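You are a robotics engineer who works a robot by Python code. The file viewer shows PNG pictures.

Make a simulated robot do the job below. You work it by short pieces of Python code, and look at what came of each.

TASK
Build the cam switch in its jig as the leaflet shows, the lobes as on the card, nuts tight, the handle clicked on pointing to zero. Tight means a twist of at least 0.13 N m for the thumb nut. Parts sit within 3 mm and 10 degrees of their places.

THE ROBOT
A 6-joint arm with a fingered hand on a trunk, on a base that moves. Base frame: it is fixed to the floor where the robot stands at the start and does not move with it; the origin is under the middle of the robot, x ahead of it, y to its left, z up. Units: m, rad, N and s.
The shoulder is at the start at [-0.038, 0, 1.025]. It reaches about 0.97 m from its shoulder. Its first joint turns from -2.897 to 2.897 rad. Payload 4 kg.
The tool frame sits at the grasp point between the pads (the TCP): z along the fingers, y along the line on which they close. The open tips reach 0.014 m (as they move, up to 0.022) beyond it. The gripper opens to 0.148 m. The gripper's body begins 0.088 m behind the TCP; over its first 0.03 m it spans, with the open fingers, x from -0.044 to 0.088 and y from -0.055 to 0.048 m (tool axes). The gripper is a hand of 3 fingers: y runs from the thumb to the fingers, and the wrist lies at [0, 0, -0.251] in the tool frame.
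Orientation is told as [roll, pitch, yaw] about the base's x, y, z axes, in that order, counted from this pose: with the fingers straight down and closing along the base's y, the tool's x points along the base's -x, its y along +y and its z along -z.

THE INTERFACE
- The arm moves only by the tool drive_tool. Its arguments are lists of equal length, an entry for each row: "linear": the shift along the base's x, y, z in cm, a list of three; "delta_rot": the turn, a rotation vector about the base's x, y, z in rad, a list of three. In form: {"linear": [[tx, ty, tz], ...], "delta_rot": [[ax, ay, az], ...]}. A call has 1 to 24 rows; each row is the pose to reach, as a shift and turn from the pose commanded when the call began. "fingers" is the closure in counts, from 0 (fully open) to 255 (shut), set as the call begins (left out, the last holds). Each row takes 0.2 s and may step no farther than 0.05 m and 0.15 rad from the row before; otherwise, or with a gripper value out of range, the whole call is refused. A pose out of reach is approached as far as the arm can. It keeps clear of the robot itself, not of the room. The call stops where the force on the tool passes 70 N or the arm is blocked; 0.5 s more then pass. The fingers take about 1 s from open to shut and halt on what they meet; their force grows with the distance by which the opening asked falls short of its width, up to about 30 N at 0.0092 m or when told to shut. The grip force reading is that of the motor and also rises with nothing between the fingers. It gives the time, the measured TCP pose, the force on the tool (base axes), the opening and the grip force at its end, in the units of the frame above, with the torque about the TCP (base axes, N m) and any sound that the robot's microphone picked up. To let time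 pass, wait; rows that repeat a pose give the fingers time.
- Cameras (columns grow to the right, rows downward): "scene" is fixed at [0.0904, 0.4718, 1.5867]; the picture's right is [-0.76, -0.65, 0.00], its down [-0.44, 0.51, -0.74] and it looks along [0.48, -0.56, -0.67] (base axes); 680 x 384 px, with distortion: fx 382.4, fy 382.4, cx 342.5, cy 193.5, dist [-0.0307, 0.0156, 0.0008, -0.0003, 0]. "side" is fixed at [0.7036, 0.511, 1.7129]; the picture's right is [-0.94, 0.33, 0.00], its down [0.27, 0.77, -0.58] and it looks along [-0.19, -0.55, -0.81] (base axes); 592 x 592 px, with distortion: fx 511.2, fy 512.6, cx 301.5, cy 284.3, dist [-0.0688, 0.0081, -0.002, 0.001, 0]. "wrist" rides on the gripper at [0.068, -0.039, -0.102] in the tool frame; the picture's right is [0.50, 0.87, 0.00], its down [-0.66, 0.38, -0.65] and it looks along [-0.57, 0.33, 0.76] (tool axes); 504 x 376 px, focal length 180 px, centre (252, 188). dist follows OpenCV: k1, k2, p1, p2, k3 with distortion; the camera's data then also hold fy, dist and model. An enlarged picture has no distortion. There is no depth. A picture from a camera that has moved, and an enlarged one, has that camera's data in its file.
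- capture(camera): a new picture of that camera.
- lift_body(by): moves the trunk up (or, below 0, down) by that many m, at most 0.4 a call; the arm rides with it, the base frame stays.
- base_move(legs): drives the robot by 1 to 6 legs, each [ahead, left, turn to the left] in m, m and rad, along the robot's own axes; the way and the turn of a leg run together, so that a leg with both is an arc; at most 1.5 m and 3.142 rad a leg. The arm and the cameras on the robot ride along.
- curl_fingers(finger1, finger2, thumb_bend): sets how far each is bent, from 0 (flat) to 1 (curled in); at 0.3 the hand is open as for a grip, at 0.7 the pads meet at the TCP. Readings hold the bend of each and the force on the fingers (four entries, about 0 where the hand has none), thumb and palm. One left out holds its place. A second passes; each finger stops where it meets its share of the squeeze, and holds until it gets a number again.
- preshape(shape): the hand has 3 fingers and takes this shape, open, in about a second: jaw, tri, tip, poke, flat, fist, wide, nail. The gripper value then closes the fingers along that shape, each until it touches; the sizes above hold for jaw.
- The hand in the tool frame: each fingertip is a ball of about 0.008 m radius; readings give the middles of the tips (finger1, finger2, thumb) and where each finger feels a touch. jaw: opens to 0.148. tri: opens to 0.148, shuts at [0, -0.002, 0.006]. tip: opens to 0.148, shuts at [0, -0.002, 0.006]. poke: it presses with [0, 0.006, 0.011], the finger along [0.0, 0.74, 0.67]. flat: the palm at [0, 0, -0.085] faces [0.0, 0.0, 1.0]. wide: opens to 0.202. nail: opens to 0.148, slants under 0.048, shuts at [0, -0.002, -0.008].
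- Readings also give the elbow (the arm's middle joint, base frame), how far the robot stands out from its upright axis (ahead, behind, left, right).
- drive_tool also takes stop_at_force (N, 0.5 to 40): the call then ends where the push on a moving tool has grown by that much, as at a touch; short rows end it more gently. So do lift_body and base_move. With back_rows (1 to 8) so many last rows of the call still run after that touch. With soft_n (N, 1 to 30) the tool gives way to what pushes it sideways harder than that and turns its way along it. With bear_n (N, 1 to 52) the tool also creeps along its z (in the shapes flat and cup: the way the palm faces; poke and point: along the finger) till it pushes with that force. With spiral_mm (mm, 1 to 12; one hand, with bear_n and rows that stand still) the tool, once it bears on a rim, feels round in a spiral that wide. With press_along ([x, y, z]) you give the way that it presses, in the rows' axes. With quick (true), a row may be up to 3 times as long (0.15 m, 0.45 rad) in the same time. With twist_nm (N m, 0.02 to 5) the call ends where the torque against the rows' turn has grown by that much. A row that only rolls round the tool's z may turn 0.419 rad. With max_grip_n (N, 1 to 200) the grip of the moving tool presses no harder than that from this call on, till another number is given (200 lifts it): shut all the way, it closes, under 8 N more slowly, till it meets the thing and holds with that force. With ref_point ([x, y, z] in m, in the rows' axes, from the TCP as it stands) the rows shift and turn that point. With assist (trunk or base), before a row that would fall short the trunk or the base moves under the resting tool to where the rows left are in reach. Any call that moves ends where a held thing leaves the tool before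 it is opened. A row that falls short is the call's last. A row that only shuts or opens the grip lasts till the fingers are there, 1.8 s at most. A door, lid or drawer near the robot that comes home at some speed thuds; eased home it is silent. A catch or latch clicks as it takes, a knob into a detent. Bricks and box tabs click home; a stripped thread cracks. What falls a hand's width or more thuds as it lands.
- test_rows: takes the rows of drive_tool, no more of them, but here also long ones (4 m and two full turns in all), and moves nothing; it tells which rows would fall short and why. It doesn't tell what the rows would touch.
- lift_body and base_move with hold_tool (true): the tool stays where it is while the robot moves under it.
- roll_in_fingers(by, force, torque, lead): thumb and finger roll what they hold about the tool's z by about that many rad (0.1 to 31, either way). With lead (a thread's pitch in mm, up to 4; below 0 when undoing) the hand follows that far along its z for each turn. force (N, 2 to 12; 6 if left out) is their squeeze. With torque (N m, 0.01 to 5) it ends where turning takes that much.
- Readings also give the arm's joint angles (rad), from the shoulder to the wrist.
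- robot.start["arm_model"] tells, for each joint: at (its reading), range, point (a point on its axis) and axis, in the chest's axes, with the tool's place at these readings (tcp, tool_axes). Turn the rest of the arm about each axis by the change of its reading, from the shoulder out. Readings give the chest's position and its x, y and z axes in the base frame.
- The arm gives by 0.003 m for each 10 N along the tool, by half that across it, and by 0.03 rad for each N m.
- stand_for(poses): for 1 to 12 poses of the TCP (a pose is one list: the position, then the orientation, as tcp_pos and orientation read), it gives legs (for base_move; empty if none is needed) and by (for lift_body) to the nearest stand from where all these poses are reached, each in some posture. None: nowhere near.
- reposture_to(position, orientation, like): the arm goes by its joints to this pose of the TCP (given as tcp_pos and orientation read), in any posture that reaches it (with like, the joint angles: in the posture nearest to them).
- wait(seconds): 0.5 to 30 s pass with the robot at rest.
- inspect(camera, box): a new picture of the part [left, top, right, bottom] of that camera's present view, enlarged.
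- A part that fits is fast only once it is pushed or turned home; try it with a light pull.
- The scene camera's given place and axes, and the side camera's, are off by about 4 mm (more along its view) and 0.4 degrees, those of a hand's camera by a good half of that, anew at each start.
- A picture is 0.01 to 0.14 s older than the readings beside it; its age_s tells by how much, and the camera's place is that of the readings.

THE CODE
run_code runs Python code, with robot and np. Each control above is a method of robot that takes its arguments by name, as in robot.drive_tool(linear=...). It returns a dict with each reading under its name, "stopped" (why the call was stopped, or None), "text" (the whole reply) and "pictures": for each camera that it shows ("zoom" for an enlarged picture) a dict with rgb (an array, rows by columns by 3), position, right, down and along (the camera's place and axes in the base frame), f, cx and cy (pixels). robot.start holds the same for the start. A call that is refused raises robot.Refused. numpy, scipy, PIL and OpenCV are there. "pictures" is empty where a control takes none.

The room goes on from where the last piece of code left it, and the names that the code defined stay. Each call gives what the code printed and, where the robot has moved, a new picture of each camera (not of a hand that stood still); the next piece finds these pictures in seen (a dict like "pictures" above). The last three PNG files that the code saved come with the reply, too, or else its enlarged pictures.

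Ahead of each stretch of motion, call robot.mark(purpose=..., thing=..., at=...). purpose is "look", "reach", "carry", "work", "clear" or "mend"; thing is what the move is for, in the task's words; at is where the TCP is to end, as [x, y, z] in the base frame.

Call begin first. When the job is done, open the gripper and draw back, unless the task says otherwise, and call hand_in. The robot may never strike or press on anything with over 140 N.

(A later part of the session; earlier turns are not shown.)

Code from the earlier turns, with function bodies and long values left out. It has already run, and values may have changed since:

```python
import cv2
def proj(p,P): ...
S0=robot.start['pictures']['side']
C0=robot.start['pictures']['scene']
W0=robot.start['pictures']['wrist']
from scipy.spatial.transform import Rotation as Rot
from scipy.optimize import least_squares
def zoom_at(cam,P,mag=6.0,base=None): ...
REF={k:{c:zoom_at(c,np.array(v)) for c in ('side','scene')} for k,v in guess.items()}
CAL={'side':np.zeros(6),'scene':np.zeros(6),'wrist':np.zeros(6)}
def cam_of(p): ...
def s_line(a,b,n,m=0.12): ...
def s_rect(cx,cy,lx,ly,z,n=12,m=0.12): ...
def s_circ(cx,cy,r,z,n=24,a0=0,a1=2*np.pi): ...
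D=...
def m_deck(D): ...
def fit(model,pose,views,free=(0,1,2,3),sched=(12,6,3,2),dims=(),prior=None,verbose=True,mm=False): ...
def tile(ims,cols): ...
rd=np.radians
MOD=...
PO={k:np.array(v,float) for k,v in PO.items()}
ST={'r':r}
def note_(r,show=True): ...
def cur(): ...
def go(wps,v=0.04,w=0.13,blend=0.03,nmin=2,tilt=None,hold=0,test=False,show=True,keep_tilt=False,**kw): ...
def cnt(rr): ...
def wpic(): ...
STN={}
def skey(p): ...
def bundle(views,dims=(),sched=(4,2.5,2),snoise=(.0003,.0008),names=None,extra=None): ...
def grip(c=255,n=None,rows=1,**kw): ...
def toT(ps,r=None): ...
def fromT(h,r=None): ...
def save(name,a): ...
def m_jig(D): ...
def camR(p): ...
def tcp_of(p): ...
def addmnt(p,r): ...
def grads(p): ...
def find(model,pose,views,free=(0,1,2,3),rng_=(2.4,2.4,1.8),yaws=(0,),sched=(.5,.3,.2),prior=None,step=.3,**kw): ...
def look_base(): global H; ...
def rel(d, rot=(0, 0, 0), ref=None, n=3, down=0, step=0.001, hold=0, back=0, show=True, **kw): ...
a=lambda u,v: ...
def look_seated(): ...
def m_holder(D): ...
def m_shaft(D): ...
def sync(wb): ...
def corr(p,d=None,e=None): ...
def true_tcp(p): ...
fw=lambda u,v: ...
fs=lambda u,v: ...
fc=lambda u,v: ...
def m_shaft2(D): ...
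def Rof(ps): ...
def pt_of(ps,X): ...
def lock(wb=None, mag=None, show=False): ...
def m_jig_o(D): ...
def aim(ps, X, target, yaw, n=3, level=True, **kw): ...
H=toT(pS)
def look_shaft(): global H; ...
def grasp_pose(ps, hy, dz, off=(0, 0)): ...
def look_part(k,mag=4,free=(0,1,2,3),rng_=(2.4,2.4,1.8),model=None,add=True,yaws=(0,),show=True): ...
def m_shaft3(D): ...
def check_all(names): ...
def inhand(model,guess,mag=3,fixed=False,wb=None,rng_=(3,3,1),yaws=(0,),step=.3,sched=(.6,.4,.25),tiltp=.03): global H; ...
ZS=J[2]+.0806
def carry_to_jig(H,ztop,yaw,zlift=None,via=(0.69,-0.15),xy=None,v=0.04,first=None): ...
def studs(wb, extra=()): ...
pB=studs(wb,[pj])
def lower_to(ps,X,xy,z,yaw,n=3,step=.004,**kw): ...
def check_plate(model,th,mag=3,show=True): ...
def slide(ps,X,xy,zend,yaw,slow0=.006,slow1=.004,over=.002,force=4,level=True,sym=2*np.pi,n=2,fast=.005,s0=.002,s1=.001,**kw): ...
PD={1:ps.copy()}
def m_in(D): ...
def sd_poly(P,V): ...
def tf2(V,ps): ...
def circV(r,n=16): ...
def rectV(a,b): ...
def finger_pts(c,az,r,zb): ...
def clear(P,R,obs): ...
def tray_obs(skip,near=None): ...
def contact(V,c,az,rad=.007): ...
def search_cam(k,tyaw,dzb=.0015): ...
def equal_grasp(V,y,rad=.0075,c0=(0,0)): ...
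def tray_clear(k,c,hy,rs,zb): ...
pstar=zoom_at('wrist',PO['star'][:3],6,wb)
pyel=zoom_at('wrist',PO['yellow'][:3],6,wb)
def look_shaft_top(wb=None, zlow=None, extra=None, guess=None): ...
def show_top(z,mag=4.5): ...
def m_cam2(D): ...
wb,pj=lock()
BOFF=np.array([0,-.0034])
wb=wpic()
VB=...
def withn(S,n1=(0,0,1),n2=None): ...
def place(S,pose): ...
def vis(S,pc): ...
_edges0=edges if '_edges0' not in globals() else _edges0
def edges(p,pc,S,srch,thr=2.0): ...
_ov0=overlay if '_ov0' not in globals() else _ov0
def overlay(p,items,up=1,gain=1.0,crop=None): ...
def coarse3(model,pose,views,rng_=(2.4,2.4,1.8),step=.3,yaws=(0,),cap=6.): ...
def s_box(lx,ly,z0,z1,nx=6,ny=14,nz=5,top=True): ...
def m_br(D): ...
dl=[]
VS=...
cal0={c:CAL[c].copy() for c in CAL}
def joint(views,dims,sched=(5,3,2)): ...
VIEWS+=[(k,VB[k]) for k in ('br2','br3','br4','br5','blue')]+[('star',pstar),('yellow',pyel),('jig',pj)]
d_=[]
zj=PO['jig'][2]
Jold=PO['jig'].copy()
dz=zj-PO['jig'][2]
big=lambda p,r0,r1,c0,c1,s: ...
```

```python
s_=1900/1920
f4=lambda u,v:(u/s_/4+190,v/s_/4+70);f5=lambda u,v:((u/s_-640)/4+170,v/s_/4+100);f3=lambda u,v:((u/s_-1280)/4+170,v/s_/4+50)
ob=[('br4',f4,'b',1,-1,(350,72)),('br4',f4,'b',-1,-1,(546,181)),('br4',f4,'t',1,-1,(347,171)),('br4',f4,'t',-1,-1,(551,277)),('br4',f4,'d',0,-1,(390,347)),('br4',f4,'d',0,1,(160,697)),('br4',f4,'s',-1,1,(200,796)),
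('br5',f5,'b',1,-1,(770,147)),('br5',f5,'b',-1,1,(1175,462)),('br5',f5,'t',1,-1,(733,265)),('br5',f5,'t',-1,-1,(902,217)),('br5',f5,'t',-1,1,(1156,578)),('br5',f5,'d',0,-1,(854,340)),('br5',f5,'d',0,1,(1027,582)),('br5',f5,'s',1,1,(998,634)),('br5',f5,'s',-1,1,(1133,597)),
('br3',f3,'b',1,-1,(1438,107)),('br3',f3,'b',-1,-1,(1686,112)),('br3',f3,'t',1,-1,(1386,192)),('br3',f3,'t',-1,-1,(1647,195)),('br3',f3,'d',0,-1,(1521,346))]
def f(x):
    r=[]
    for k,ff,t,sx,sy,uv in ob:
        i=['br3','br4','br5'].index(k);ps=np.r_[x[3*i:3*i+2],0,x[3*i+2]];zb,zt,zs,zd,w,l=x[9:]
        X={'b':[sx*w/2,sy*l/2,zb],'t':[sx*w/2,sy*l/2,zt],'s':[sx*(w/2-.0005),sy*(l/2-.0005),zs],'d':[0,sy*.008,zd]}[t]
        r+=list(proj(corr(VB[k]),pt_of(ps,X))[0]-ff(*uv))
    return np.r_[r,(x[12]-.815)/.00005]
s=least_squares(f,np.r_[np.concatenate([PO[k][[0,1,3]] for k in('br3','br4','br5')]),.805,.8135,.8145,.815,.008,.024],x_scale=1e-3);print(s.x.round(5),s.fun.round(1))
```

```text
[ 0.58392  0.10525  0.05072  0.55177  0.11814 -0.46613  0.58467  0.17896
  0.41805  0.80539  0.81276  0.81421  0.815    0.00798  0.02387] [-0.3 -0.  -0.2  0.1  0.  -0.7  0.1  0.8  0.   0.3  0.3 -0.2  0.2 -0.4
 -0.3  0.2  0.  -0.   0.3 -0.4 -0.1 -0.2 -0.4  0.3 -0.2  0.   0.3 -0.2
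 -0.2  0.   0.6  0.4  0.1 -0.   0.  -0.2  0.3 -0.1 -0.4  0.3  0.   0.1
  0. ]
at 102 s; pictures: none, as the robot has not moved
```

```python
D.update(bw=.008,bl=.024,zb1=.00145,zb2=.0088,bdz=.0008,brr=.00205,brw=.007,brl=.023)
for i in range(1,7): PO['br%d'%i][2]=.8138
J=PO['jig'].copy();dJ=J-Jold;print(dJ*1e3)
GC=np.array([.0005,-.0005])
def bend(r_): return .70-(r_-.008)*(.074/.0137)
def br_inhand(g,wb=None,fixed=False,rng_=(1.5,1.5,1.2),yaws=(-6,-3,0,3,6),tiltp=.05):
    return inhand(m_br,g,6,fixed=fixed,wb=wb,rng_=rng_,yaws=yaws,step=.2,sched=(.4,.25,.15),tiltp=tiltp)
k='br4';t=true_tcp(wb);r_=dict(ST['r']);r_['tcp_pos']=list(t['tcp_pos']);ST['r']=r_
ps=find(m_br,PO[k],[VB[k]],rng_=(1,1,1),step=.2,sched=(.4,.25,.15),prior=[1,1,.0003,1])
hy=ps[3]+np.pi/2;G=grasp_pose(ps,hy,-.0003,BOFF+GC)
r=go([[G[0],G[1],G[2]+.014,hy],G],v=0.008,blend=.004,max_grip_n=6)
wb=wpic();v=zoom_at('wrist',ps[:3],6,wb);q=find(m_br,ps,[v],step=.3,sched=(.4,.25,.15));h=toT(q,tcp_of(wb));print('in hand',(h[0]*1e3).round(2),np.degrees(h[1].as_euler('xyz')).round(1))
save('a.png',overlay(v,[place(m_br(D),q)],1.6,1.5))
```

```text
[ 0.1037395   0.43058071  0.         -1.48804306]
pose [0.5518 0.1183 0.8141] yaw [-25.68] n 81 inl 0.83 med 0.92 {}
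t 103.4 tcp [0.548, 0.1218, 0.8192] rpy [ 6.000e-02 -1.100e-01  6.434e+01] F [0.7, -1.0, -0.2] M [0.0, -0.01, 0.02] w 0.0234 gf 0.0 ff [0.0, 0.0, 0.1, 0.0, 0.1, 0.1] 
  tips [[0.0163, 0.01, 0.0059], [-0.017, 0.0095, 0.0063], [0.0, -0.0192, 0.0061]] q [-0.819, 0.744, 0.0, 1.772, -0.185, 0.541, -1.716] STOP: None
  >> joints allow a turn about the tool's z of: [4.712, -1.222]
pose [0.5509 0.1179 0.8139] yaw [-25.42] n 69 inl 0.68 med 1.04 {}
in hand [-0.62 -3.95 -5.2 ] [ -0.   -0.1 -89.7]
at 103 s; pictures: scene, wrist, side, a.png
```

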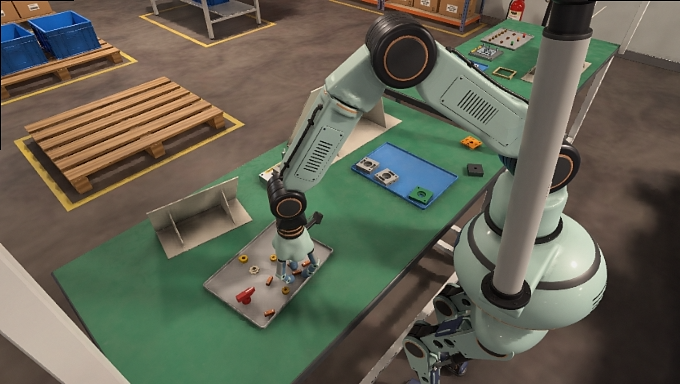

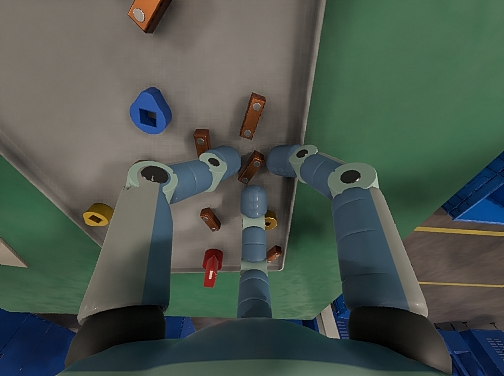

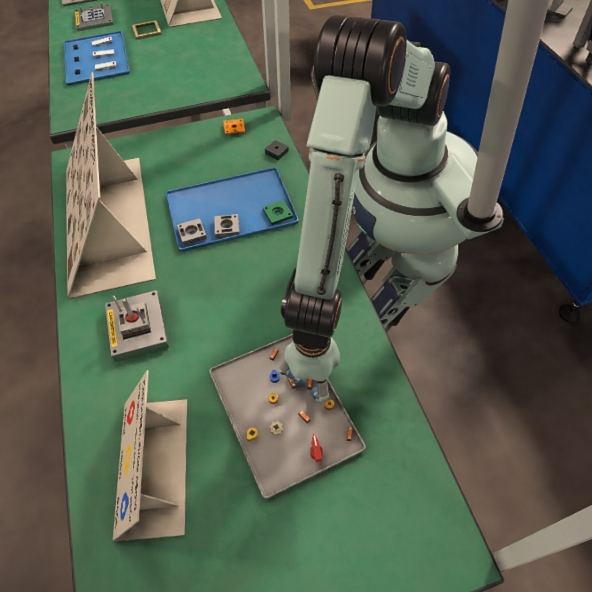

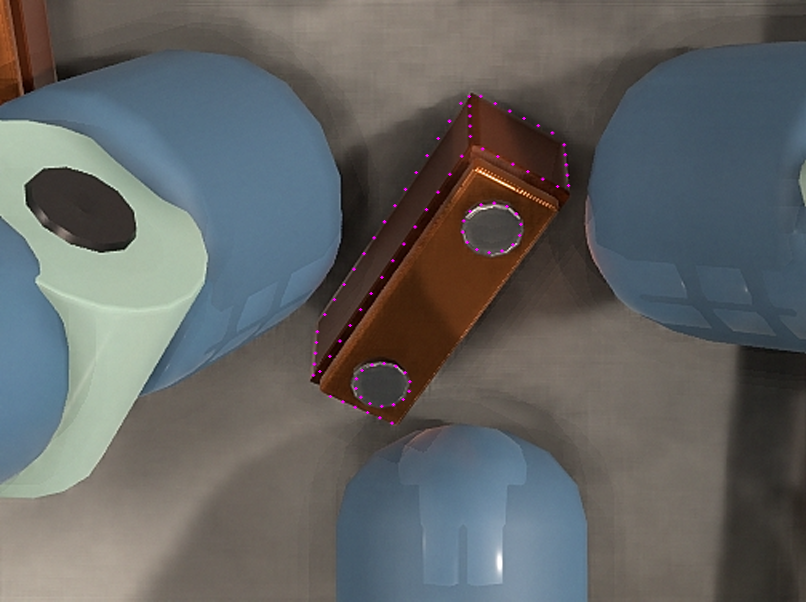

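```python
def trim(h,want,wyaw=None,tol=.0005):
    # move the hand so that the part comes to lie at 'want' in the hand
    _,o=cur();d=Rot.from_euler('z',o[2]).apply(h[0]-np.array(want));dy=0 if wyaw is None else (h[1].as_euler('xyz')[2]-wyaw+np.pi)%(2*np.pi)-np.pi
    print('trim',(d*1e3).round(2),round(np.degrees(dy),1))
    if np.abs(d).max()>tol or abs(dy)>rd(2): rel(d,[0,0,dy],n=1,hold=1,show=False)
trim(h,[*(BOFF+GC),-.0061])
r=note_(robot.curl_fingers(finger1=bend(.0140),finger2=bend(.0140),thumb_bend=0.70));print(r['bend'])
ps,vs=br_inhand(q);save('a.png',overlay(vs[0],[place(m_br(D),ps)],1.6,1.5))
```

```text
trim [-0.44 -1.03  0.9 ] 0.0
t 105.4 tcp [0.5472, 0.1198, 0.8213] rpy [ 6.000e-02 -1.100e-01  6.434e+01] F [0.2, -0.1, 1.0] M [0.0, 0.05, 0.0] w 0.0102 gf 1.4 ff [0.6, 0.6, 0.0, 0.0, 1.4, 0.0] 
  tips [[0.0144, 0.0091, 0.006], [-0.0145, 0.0086, 0.0058], [0.0004, -0.0128, 0.0058]] q [-0.817, 0.74, 0.0, 1.777, -0.185, 0.541, -1.717] STOP: None
  >> mean force: [0.0, 0.1, 0.31] | touch: [[0.0115, 0.0018, 0.0087], [-0.0127, 0.0027, 0.0077], [-0.0011, -0.0061, 0.0082]]
[0.66, 0.66, 0.68]
pose [0.552  0.1204 0.813 ] yaw [-26.59   1.23  -0.46] n 84 inl 0.79 med 0.76 {}
in hand mm [ 1.87 -2.56 -8.23] [ 1.220e+00  2.000e-02 -9.089e+01]
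at 105 s; pictures: scene, wrist, side, a.png
```

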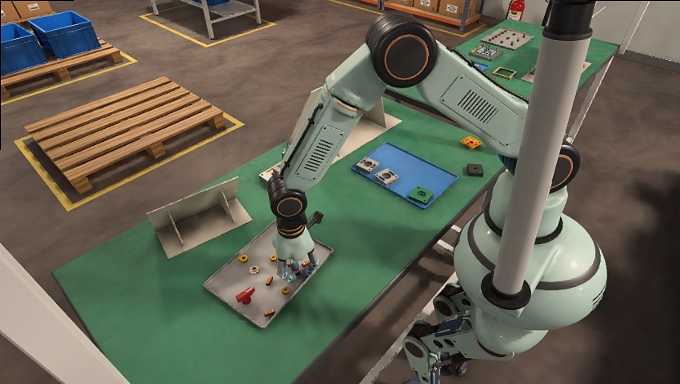

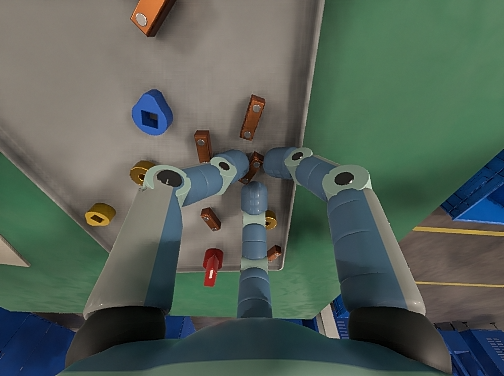

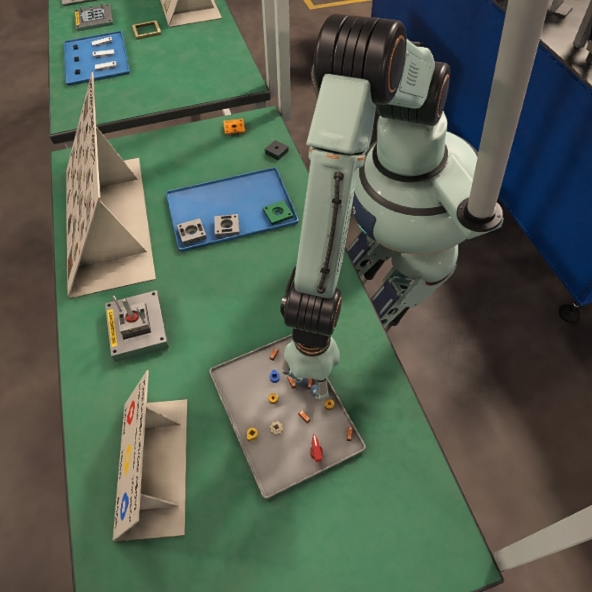

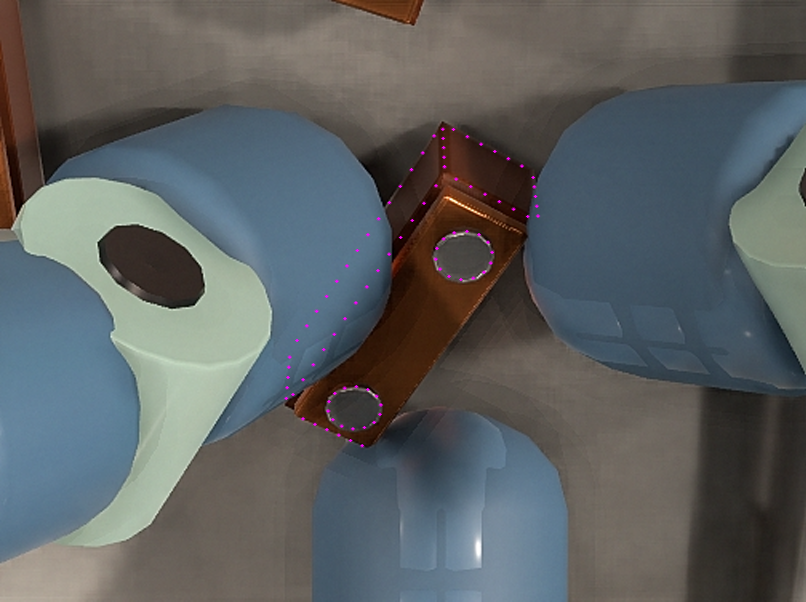

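```python
r=rel([0,0,-.0015],n=1,hold=3);print(r['bend'])
ps,vs=br_inhand(ps);save('a.png',overlay(vs[0],[place(m_br(D),ps)],1.6,1.5))
```

```text
t 106.3 tcp [0.5488, 0.1195, 0.8208] rpy [-6.000e-02 -1.100e-01  6.434e+01] F [0.4, -1.5, 5.0] M [-0.05, -0.03, 0.0] w 0.0089 gf 6.0 ff [2.6, 2.6, 0.1, 0.0, 7.5, 0.0] 
  tips [[0.0143, 0.0078, 0.0059], [-0.0131, 0.0082, 0.0065], [0.0002, -0.0117, 0.0084]] q [-0.817, 0.74, 0.0, 1.777, -0.188, 0.541, -1.714] STOP: None
  >> mean force: [-0.01, -0.38, 5.59] | touch: [[0.0116, 0.0018, 0.0075], [-0.0124, 0.0023, 0.009], [0.0002, -0.0074, 0.0112]] | joints allow a turn about the tool's z of: [4.712, -1.222]
[0.66, 0.66, 0.7]
pose [0.552  0.1205 0.8131] yaw [-25.48   0.89  -0.25] n 69 inl 0.77 med 0.89 {}
in hand mm [ 1.79 -2.28 -8.63] [  0.77   0.13 -89.78]
at 106 s; pictures: scene, wrist, side, a.png
```

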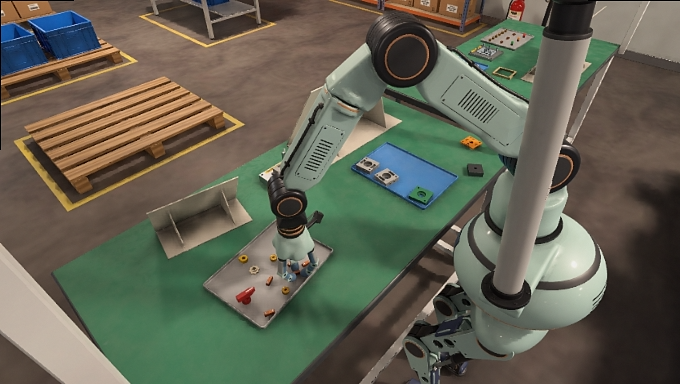

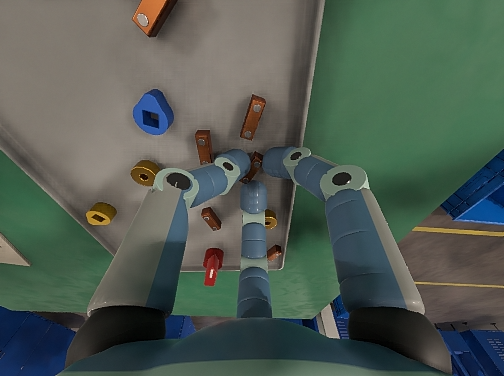

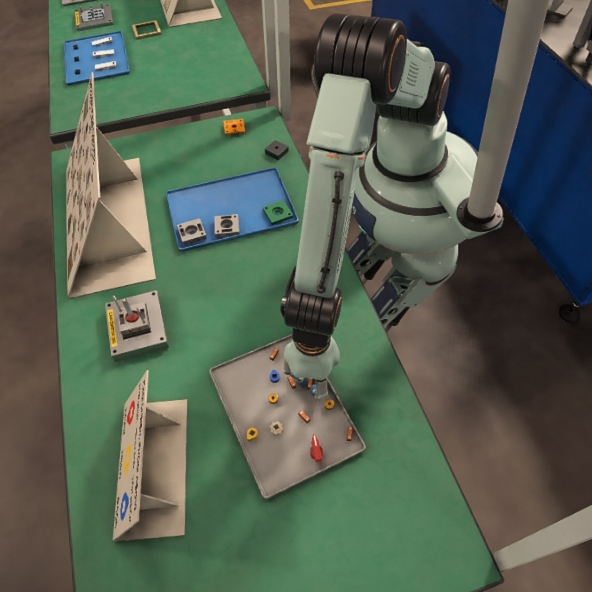

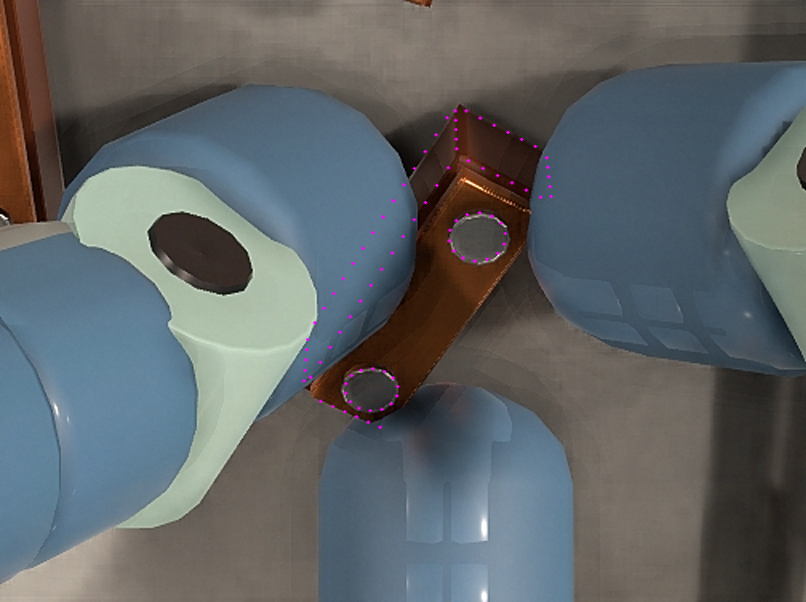

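```python
robot.mark(purpose='mend',thing='contact bridge, grip it lower and evenly',at=[0.548,0.12,0.8195])
r=grip(cnt(0.0185))
wb=wpic();v=zoom_at('wrist',ps[:3],6,wb);q=find(m_br,ps[:4],[v],rng_=(1.5,1.5,2),step=.2,sched=(.4,.25,.15),yaws=(-3,0,3));h=toT(q,tcp_of(wb));print('in hand',(h[0]*1e3).round(2),np.degrees(h[1].as_euler('xyz')).round(1))
save('a.png',overlay(v,[place(m_br(D),q)],2.2,1.7))
```

```text
t 107.6 tcp [0.5486, 0.1192, 0.8194] rpy [ 6.000e-02 -1.100e-01  6.434e+01] F [0.5, -0.1, 0.0] M [0.0, 0.0, -0.02] w 0.0252 gf 0.6 ff [0.0, 0.0, 0.0, 0.0, 0.0, 0.1] 
  tips [[0.0136, 0.0084, 0.0042], [-0.0141, 0.0078, 0.0035], [0.0, -0.0173, 0.0043]] q [-0.817, 0.744, 0.0, 1.775, -0.187, 0.539, -1.717] STOP: None
  >> mean force: [-0.08, -0.17, 2.61] | joints allow a turn about the tool's z of: [4.712, -1.222]
pose [0.5529 0.1198 0.8134] yaw [-25.2] n 65 inl 0.75 med 0.88 {}
in hand [ 3.02 -3.93 -6.15] [ -0.   -0.1 -89.4]
at 108 s; pictures: scene, wrist, side, a.png
```

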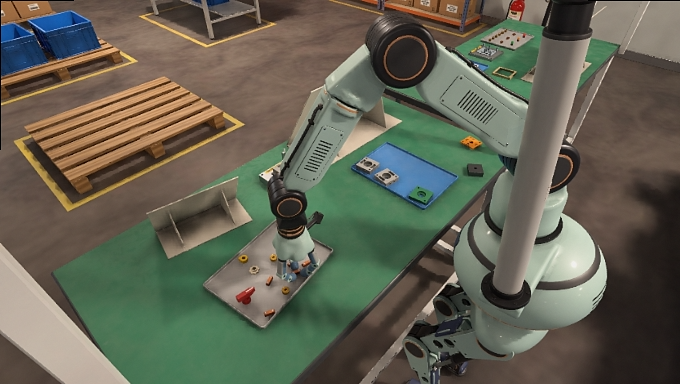

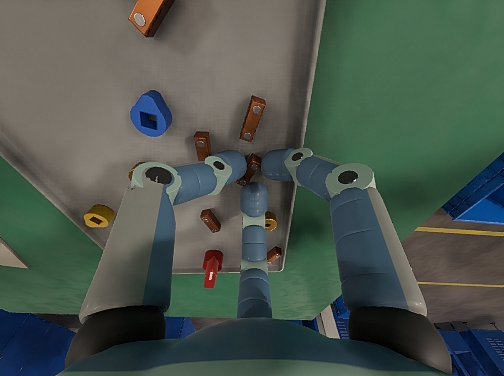

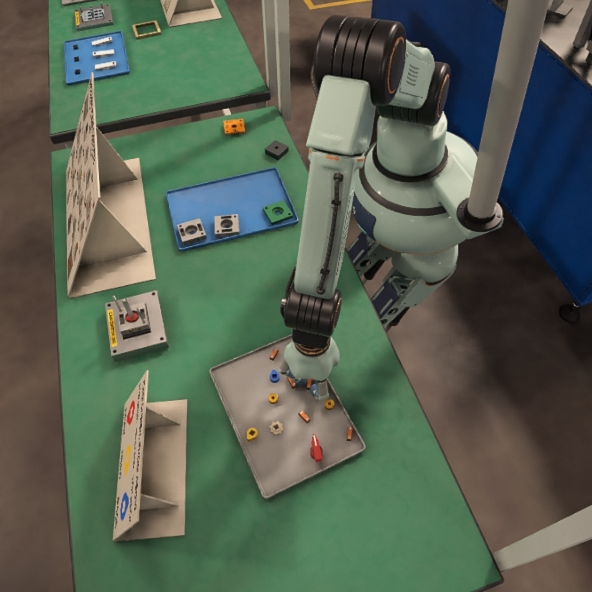

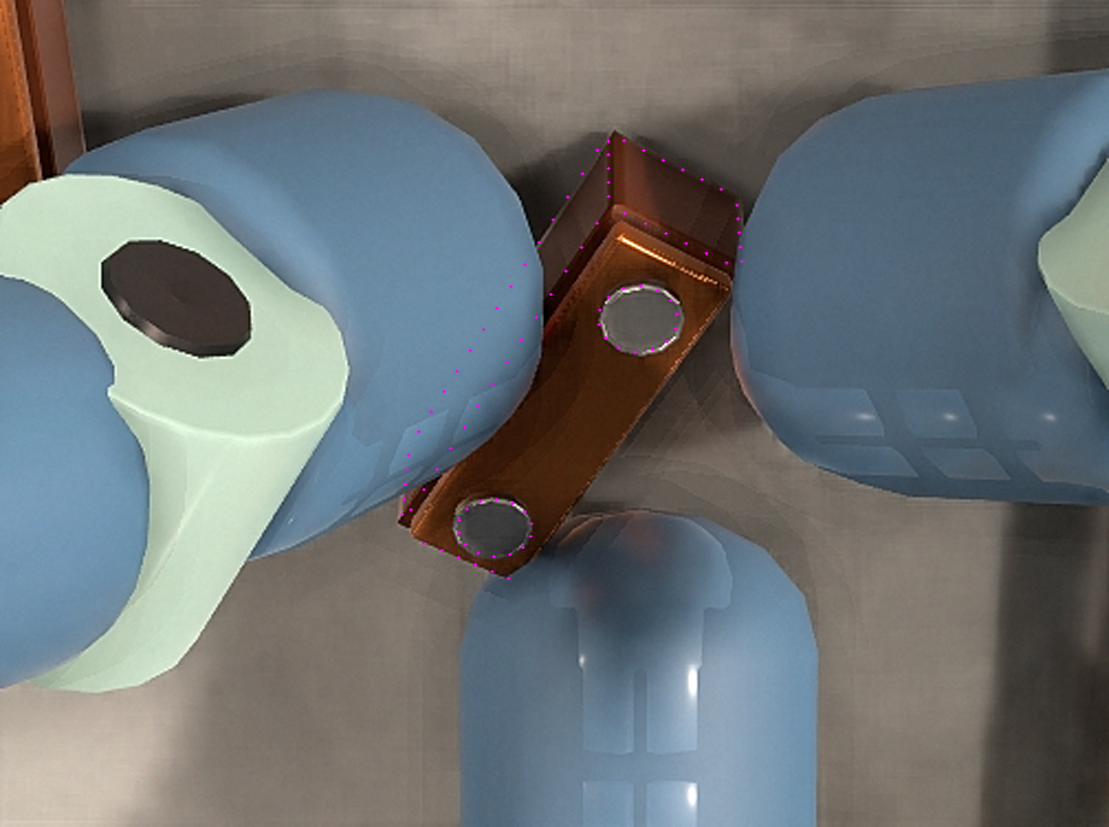

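```python
trim(h,[*(BOFF+GC),-.0061])
wb=wpic();v=zoom_at('wrist',ps[:3],6,wb);q=find(m_br,q,[v],rng_=(2,2,1.4),step=.2,sched=(.4,.25,.15),yaws=(-3,0,3));h=toT(q,tcp_of(wb));print('in hand',(h[0]*1e3).round(2),np.degrees(h[1].as_euler('xyz')).round(1),ST['r']['fingertips'])
r=grip(cnt(0.0118),6,rows=1)
ps,vs=br_inhand(q);save('a.png',overlay(vs[0],[place(m_br(D),ps)],2.2,1.7))
```

```text
trim [ 1.12  2.26 -0.05] 0.0
pose [0.5549 0.1205 0.8133] yaw [-25.52] n 77 inl 0.86 med 0.71 {}
in hand [ 2.3  -4.7  -6.19] [ -0.1  -0.2 -89.7] [[0.0156, 0.0085, 0.0049], [-0.0159, 0.0097, 0.0049], [0.0, -0.0179, 0.0058]]
t 109.7 tcp [0.5503, 0.1219, 0.818] rpy [ 6.000e-02 -1.100e-01  6.434e+01] F [-0.4, -0.1, 0.2] M [0.01, 0.04, -0.02] w 0.015 gf 6.0 ff [2.5, 2.0, 0.0, 0.0, 4.3, 0.0] 
  tips [[0.0077, 0.0056, 0.0045], [-0.0083, 0.0061, 0.0027], [0.0004, -0.0129, 0.005]] q [-0.819, 0.747, 0.0, 1.768, -0.185, 0.543, -1.717] STOP: None
  >> mean force: [0.34, -0.05, -0.05] | touch: [[0.0081, -0.0003, 0.0059], [-0.0083, 0.0002, 0.0051], [0.0, -0.0078, 0.0061]] | joints allow a turn about the tool's z of: [4.712, -1.222]
pose [0.5544 0.1212 0.8133] yaw [-24.89   1.09   0.1 ] n 62 inl 0.77 med 0.62 {}
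in hand mm [ 2.9  -4.01 -6.19] [  0.82   0.39 -89.07]
at 110 s; pictures: scene, wrist, side, a.png
```

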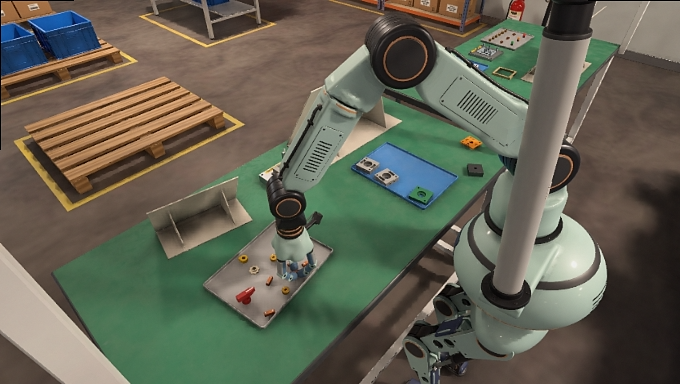

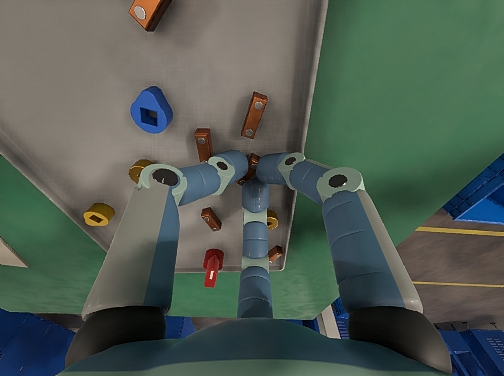

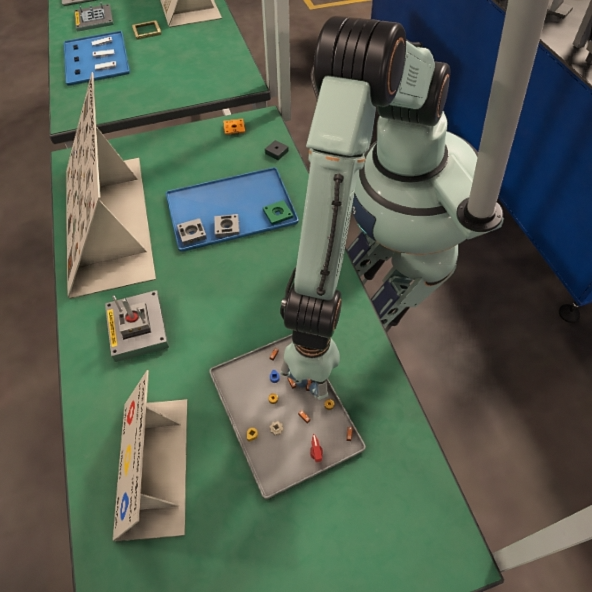

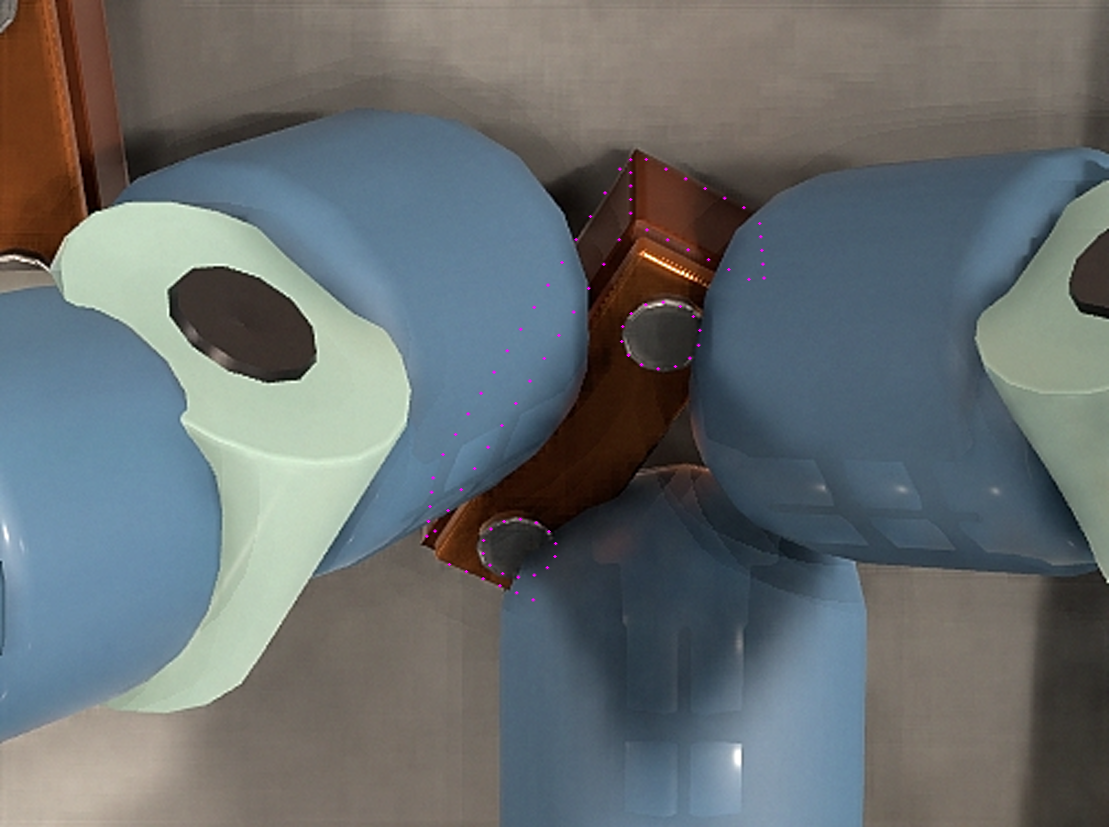

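```python
for d_ in PD.values(): d_[:2]+=dJ[:2];d_[3]+=dJ[3]
pB[:2]+=dJ[:2];pB[3]+=dJ[3]
def slot(n,s): return np.r_[pt_of(PD[n],[s*.021,0,0]),PD[n][3]]
def to_slot(H,n,s,via=(0.72,-0.06)):
    T=slot(n,s);hyaw=J[3]+s*np.pi/2;yaw=T[3]+np.pi*round((hyaw+H[1].as_euler('xyz')[2]-T[3])/np.pi)
    y=yaw-H[1].as_euler('xyz')[2];y+=2*np.pi*round((hyaw-y)/(2*np.pi));tg=np.r_[T[:2]-Rot.from_euler('z',y).apply(H[0])[:2],ZS+.020,y];p,o=cur()
    robot.mark(purpose='carry',thing='contact bridge into the %s slot'%('front' if s>0 else 'back'),at=[float(tg[0]),float(tg[1]),float(T[2]+.0145)])
    return go([[p[0],p[1],p[2]+.05,o[2]],[via[0],via[1],tg[2]+.012,o[2]+(y-o[2])*.85],[tg[0],tg[1],tg[2]+.010,y],tg],v=.04,w=.14,blend=[.03,.1,.008])
def see_bridge(n,s,fixed=True,refit=False):
    wb,pj=lock();ps,vs=br_inhand(fromT(H),wb,fixed=fixed,yaws=(-3,0,3),tiltp=.03)
    if refit:
        vd=zoom_at('wrist',PD[n][:3],3,wb);d_=fit(m_deck,PD[n],[vd]+vs[1:],sched=(.6,.4,.3),mm=True);print('deck moved',((d_-PD[n])[:3]*1e3).round(2));PD[n]=d_
    T=slot(n,s);e=Rot.from_euler('z',-T[3]).apply(pt_of(ps,[0,0,-.0088])-T[:3])
    print('bottom - slot mm',(e*1e3).round(2),'yaw',np.degrees((ps[3]-T[3]+np.pi/2)%np.pi-np.pi/2).round(2),'tilt',np.degrees(ps[4:]).round(1))
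    it=[place(m_br(D),ps),place(s_rect(s*.021,0,.009,.025,0,8),PD[n])];save('a.png',tile([overlay(vs[0],it,1.5,1.6)]+[overlay(p,it,2,1.4,564) for p in vs[1:]],3));return ps
r=to_slot(H,1,-1)
ps=see_bridge(1,-1)
```

```text
t 114.8 tcp [0.8281, -0.1149, 0.9282] rpy [ 2.30e-01  6.00e-02 -9.27e+01] F [-0.1, -0.3, 0.5] M [-0.01, 0.0, -0.01] w 0.0129 gf 6.3 ff [2.5, 2.2, 0.1, 0.0, 4.0, 0.0] 
  tips [[0.008, 0.0056, 0.0029], [-0.0071, 0.0057, 0.0025], [0.0004, -0.0129, 0.005]] q [-0.222, 0.798, 0.0, 1.169, -0.033, 1.038, 0.286] STOP: None
  >> touch: [[0.0072, 0.0012, 0.0057], [-0.006, 0.0014, 0.0064], [-0.0003, -0.0059, 0.0068]] | joints allow a turn about the tool's z of: [2.618, -3.142]
lock [-0.65  1.36 -0.71 -0.01  0.05 -0.18] n 105 / 144
pose [ 0.8262 -0.1184  0.9211] yaw [ 1.7807e+02 -2.0000e-02 -3.0900e+00] n 210 inl 0.77 med 1.09 {}
in hand mm [ 2.35 -3.83 -6.28] [-3.000e-02  2.790e+00 -8.921e+01]
bottom - slot mm [ 1.43  0.64 67.38] yaw -0.33 tilt [-0.  -3.1]
at 115 s; pictures: scene, wrist, side, a.png
```

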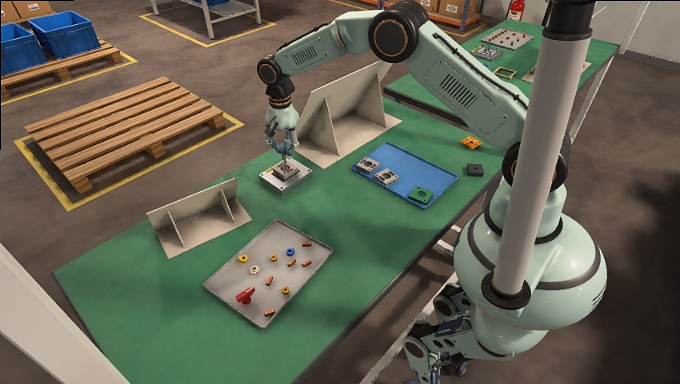

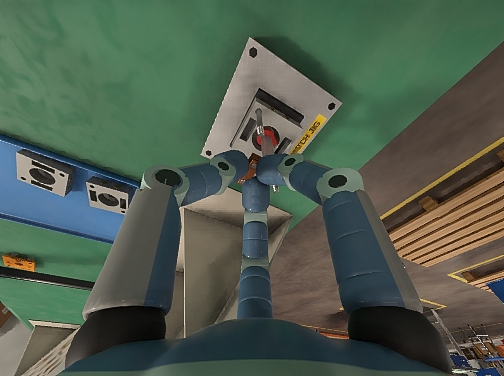

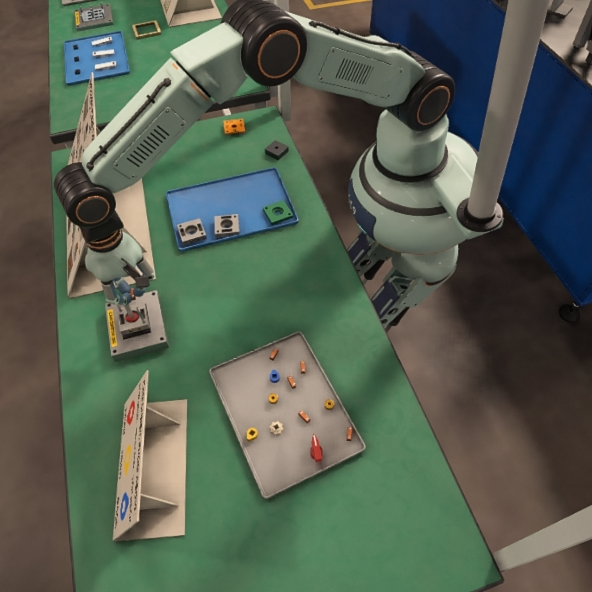

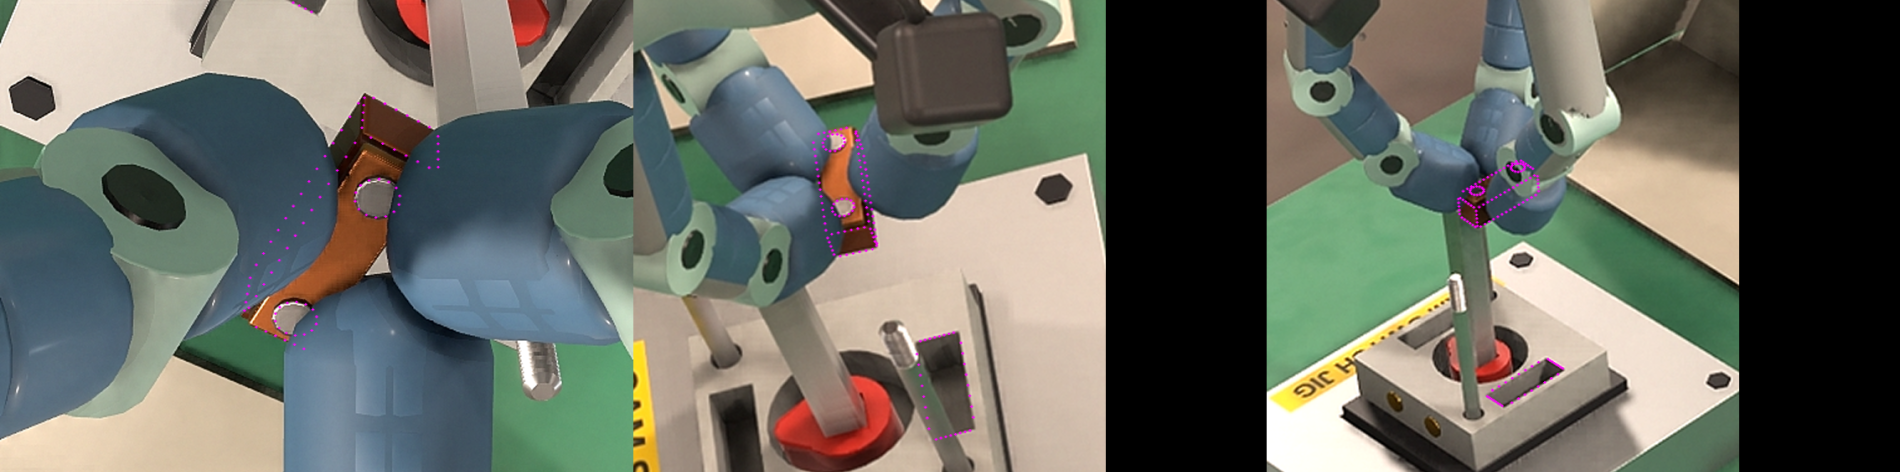

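```python
import inspect as _insp
ps=see_bridge(1,-1)
wb=wpic()
save('b.png',tile([np.array(zoom_at('side',J[:3]+[0,0,.05],5)['rgb']),np.array(zoom_at('scene',J[:3]+[0,0,.05],6)['rgb'])],2))
save('c.png',np.array(wb['rgb']))
print(D)
```

```text
lock [-0.65  1.36 -0.72 -0.01  0.06 -0.23] n 103 / 144
pose [ 0.8261 -0.1184  0.9212] yaw [ 1.7796e+02 -1.0000e-02 -3.6700e+00] n 207 inl 0.78 med 1.06 {}
in hand mm [ 2.32 -3.94 -6.18] [-6.000e-02  3.380e+00 -8.932e+01]
bottom - slot mm [ 1.42  0.67 67.48] yaw -0.45 tilt [-0.  -3.7]
{'jx': 0.11, 'jy': 0.13, 'px': 0.057, 'py': 0.071, 'pd': 0.005914007514374607, 'jh': 0.008342743173355802, 'bx': 0.056, 'by': 0.07, 'bh': 0.0063040944848016915, 'w': 0.056, 'cr': 0.014802712152380375, 'ho': 0.021, 'hr': 0.0030839611093801053, 'so': 0.021, 'sx': 0.008873405343758902, 'sy': 0.0249063550459926, 'gr': 0.014038639432761117, 'dr': 0.008006088979460008, 'brl': 0.023, 'brw': 0.007, 'bro': 0.008, 'brr': 0.00205, 'sq': 0.008571584247089151, 'camr': 0.00948404196474136, 'nr': 0.008847544094929358, 'nh': 0.0028624336172230263, 'str': 0.007122237210215166, 'tipr': 0.0015, 'studh': 0.068, 'box': 0.0471, 'boy': 0.0571, 'bor': 0.00415, 'boz': 0.0006, 'hw': 0.046271868848323364, 'st': 0.0045, 'sc': 0.003, 'sw': 0.008, 'colr': 0.0058, 'colz': 0.0785, 'sl': 0.101, 'cd': 0.012, 'sd': 0.011, 'dq': 0.012, 'bw': 0.008, 'bl': 0.024, 'zb1': 0.00145, 'zb2': 0.0088, 'bdz': 0.0008}
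at 115 s; pictures: a.png, b.png, c.png
```

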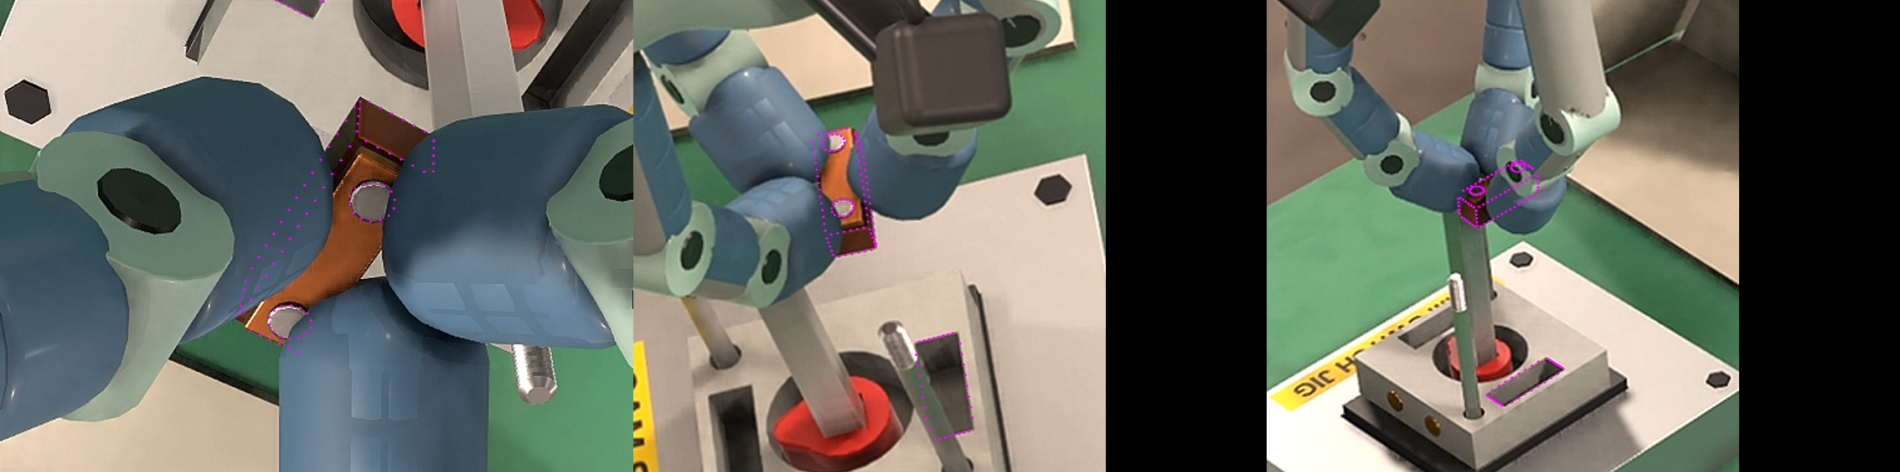

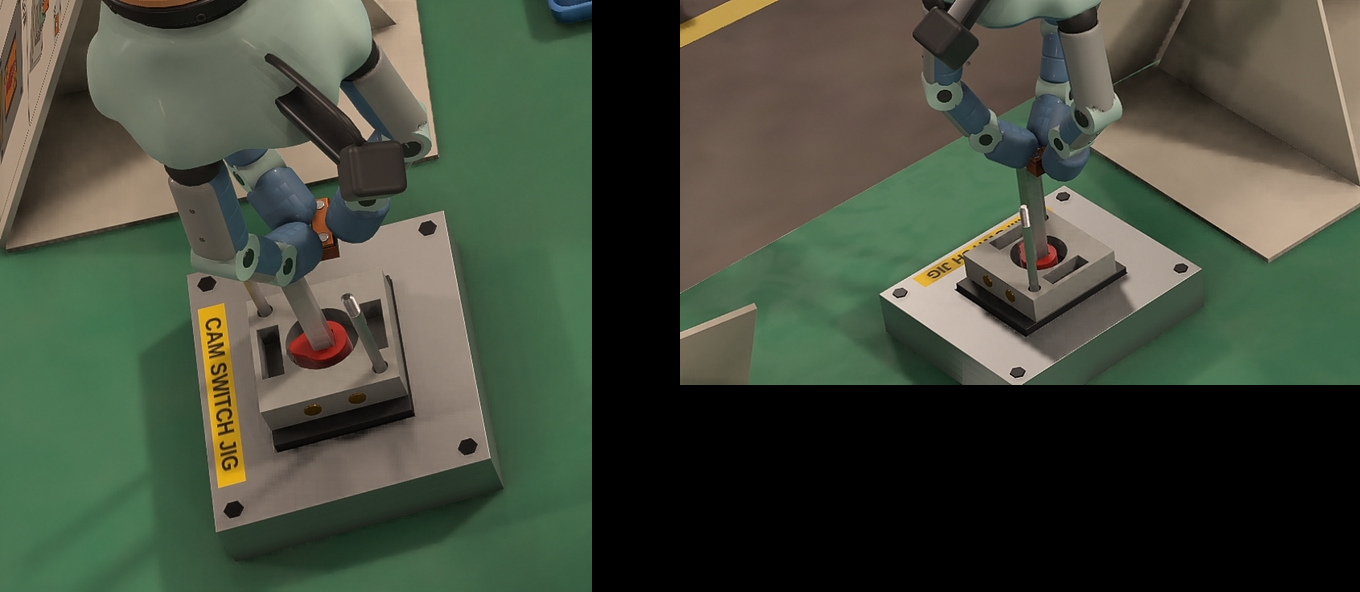

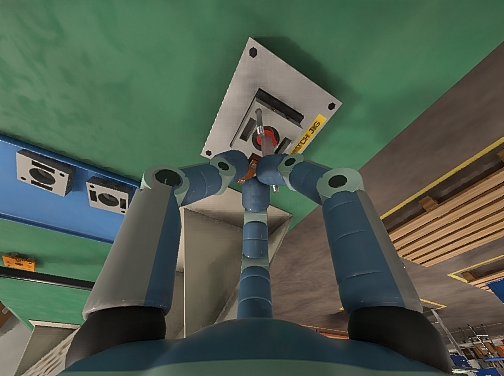

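```python
T=slot(1,-1);print(T)
robot.mark(purpose='carry',thing='contact bridge into the back slot',at=[float(T[0]+.004),float(T[1]+.002),float(T[2]+.0145)])
slide(ps,[0,0,-.0088],T[:2]+[-.0012,-.0012],T[2]+.004,T[3],sym=np.pi,force=3,slow0=.018,s0=.003,slow1=.003,over=0,fast=.005,s1=.003,n=2)
ps=see_bridge(1,-1,refit=True)
```

```text
[ 0.8252608  -0.11898575  0.84495164 -0.02780894]
shift mm [-2.63 -1.83  0.  ] turn [-0.    3.67  0.45] down 63.5
t 118.9 tcp [0.827, -0.1173, 0.8628] rpy [ -3.5    0.11 -92.3 ] F [1.2, -0.1, 0.0] M [0.03, 0.0, 0.0] w 0.0129 gf 6.0 ff [2.4, 2.1, 0.0, 0.1, 4.0, 0.0] 
  tips [[0.008, 0.0056, 0.0029], [-0.0071, 0.0057, 0.0025], [0.0004, -0.0129, 0.005]] q [-0.211, 0.932, 0.0, 1.096, -0.012, 1.04, 0.26] STOP: None
  >> touch: [[0.0067, 0.0016, 0.0065], [-0.0051, 0.0007, 0.0063], [0.0006, -0.007, 0.0075]] | joints allow a turn about the tool's z of: [2.618, -3.142]
lock [-0.    0.18  0.09 -0.08  0.19 -0.83] n 97 / 144
pose [ 0.8242 -0.1199  0.8576] yaw [ 1.7881e+02 -1.7000e-01  2.6000e-01] n 200 inl 0.74 med 1.07 {}
in hand mm [ 2.09 -3.89 -5.95] [  0.41   3.14 -88.89]
pose [ 0.8464 -0.1196  0.8449] yaw [-1.64] n 304 inl 0.73 med 0.98 {}
deck moved [ 0.15 -0.04 -0.04]
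bottom - slot mm [-1.25 -0.93  3.87] yaw 0.45 tilt [-0.2  0.3]
at 119 s; pictures: scene, wrist, side, a.png
```

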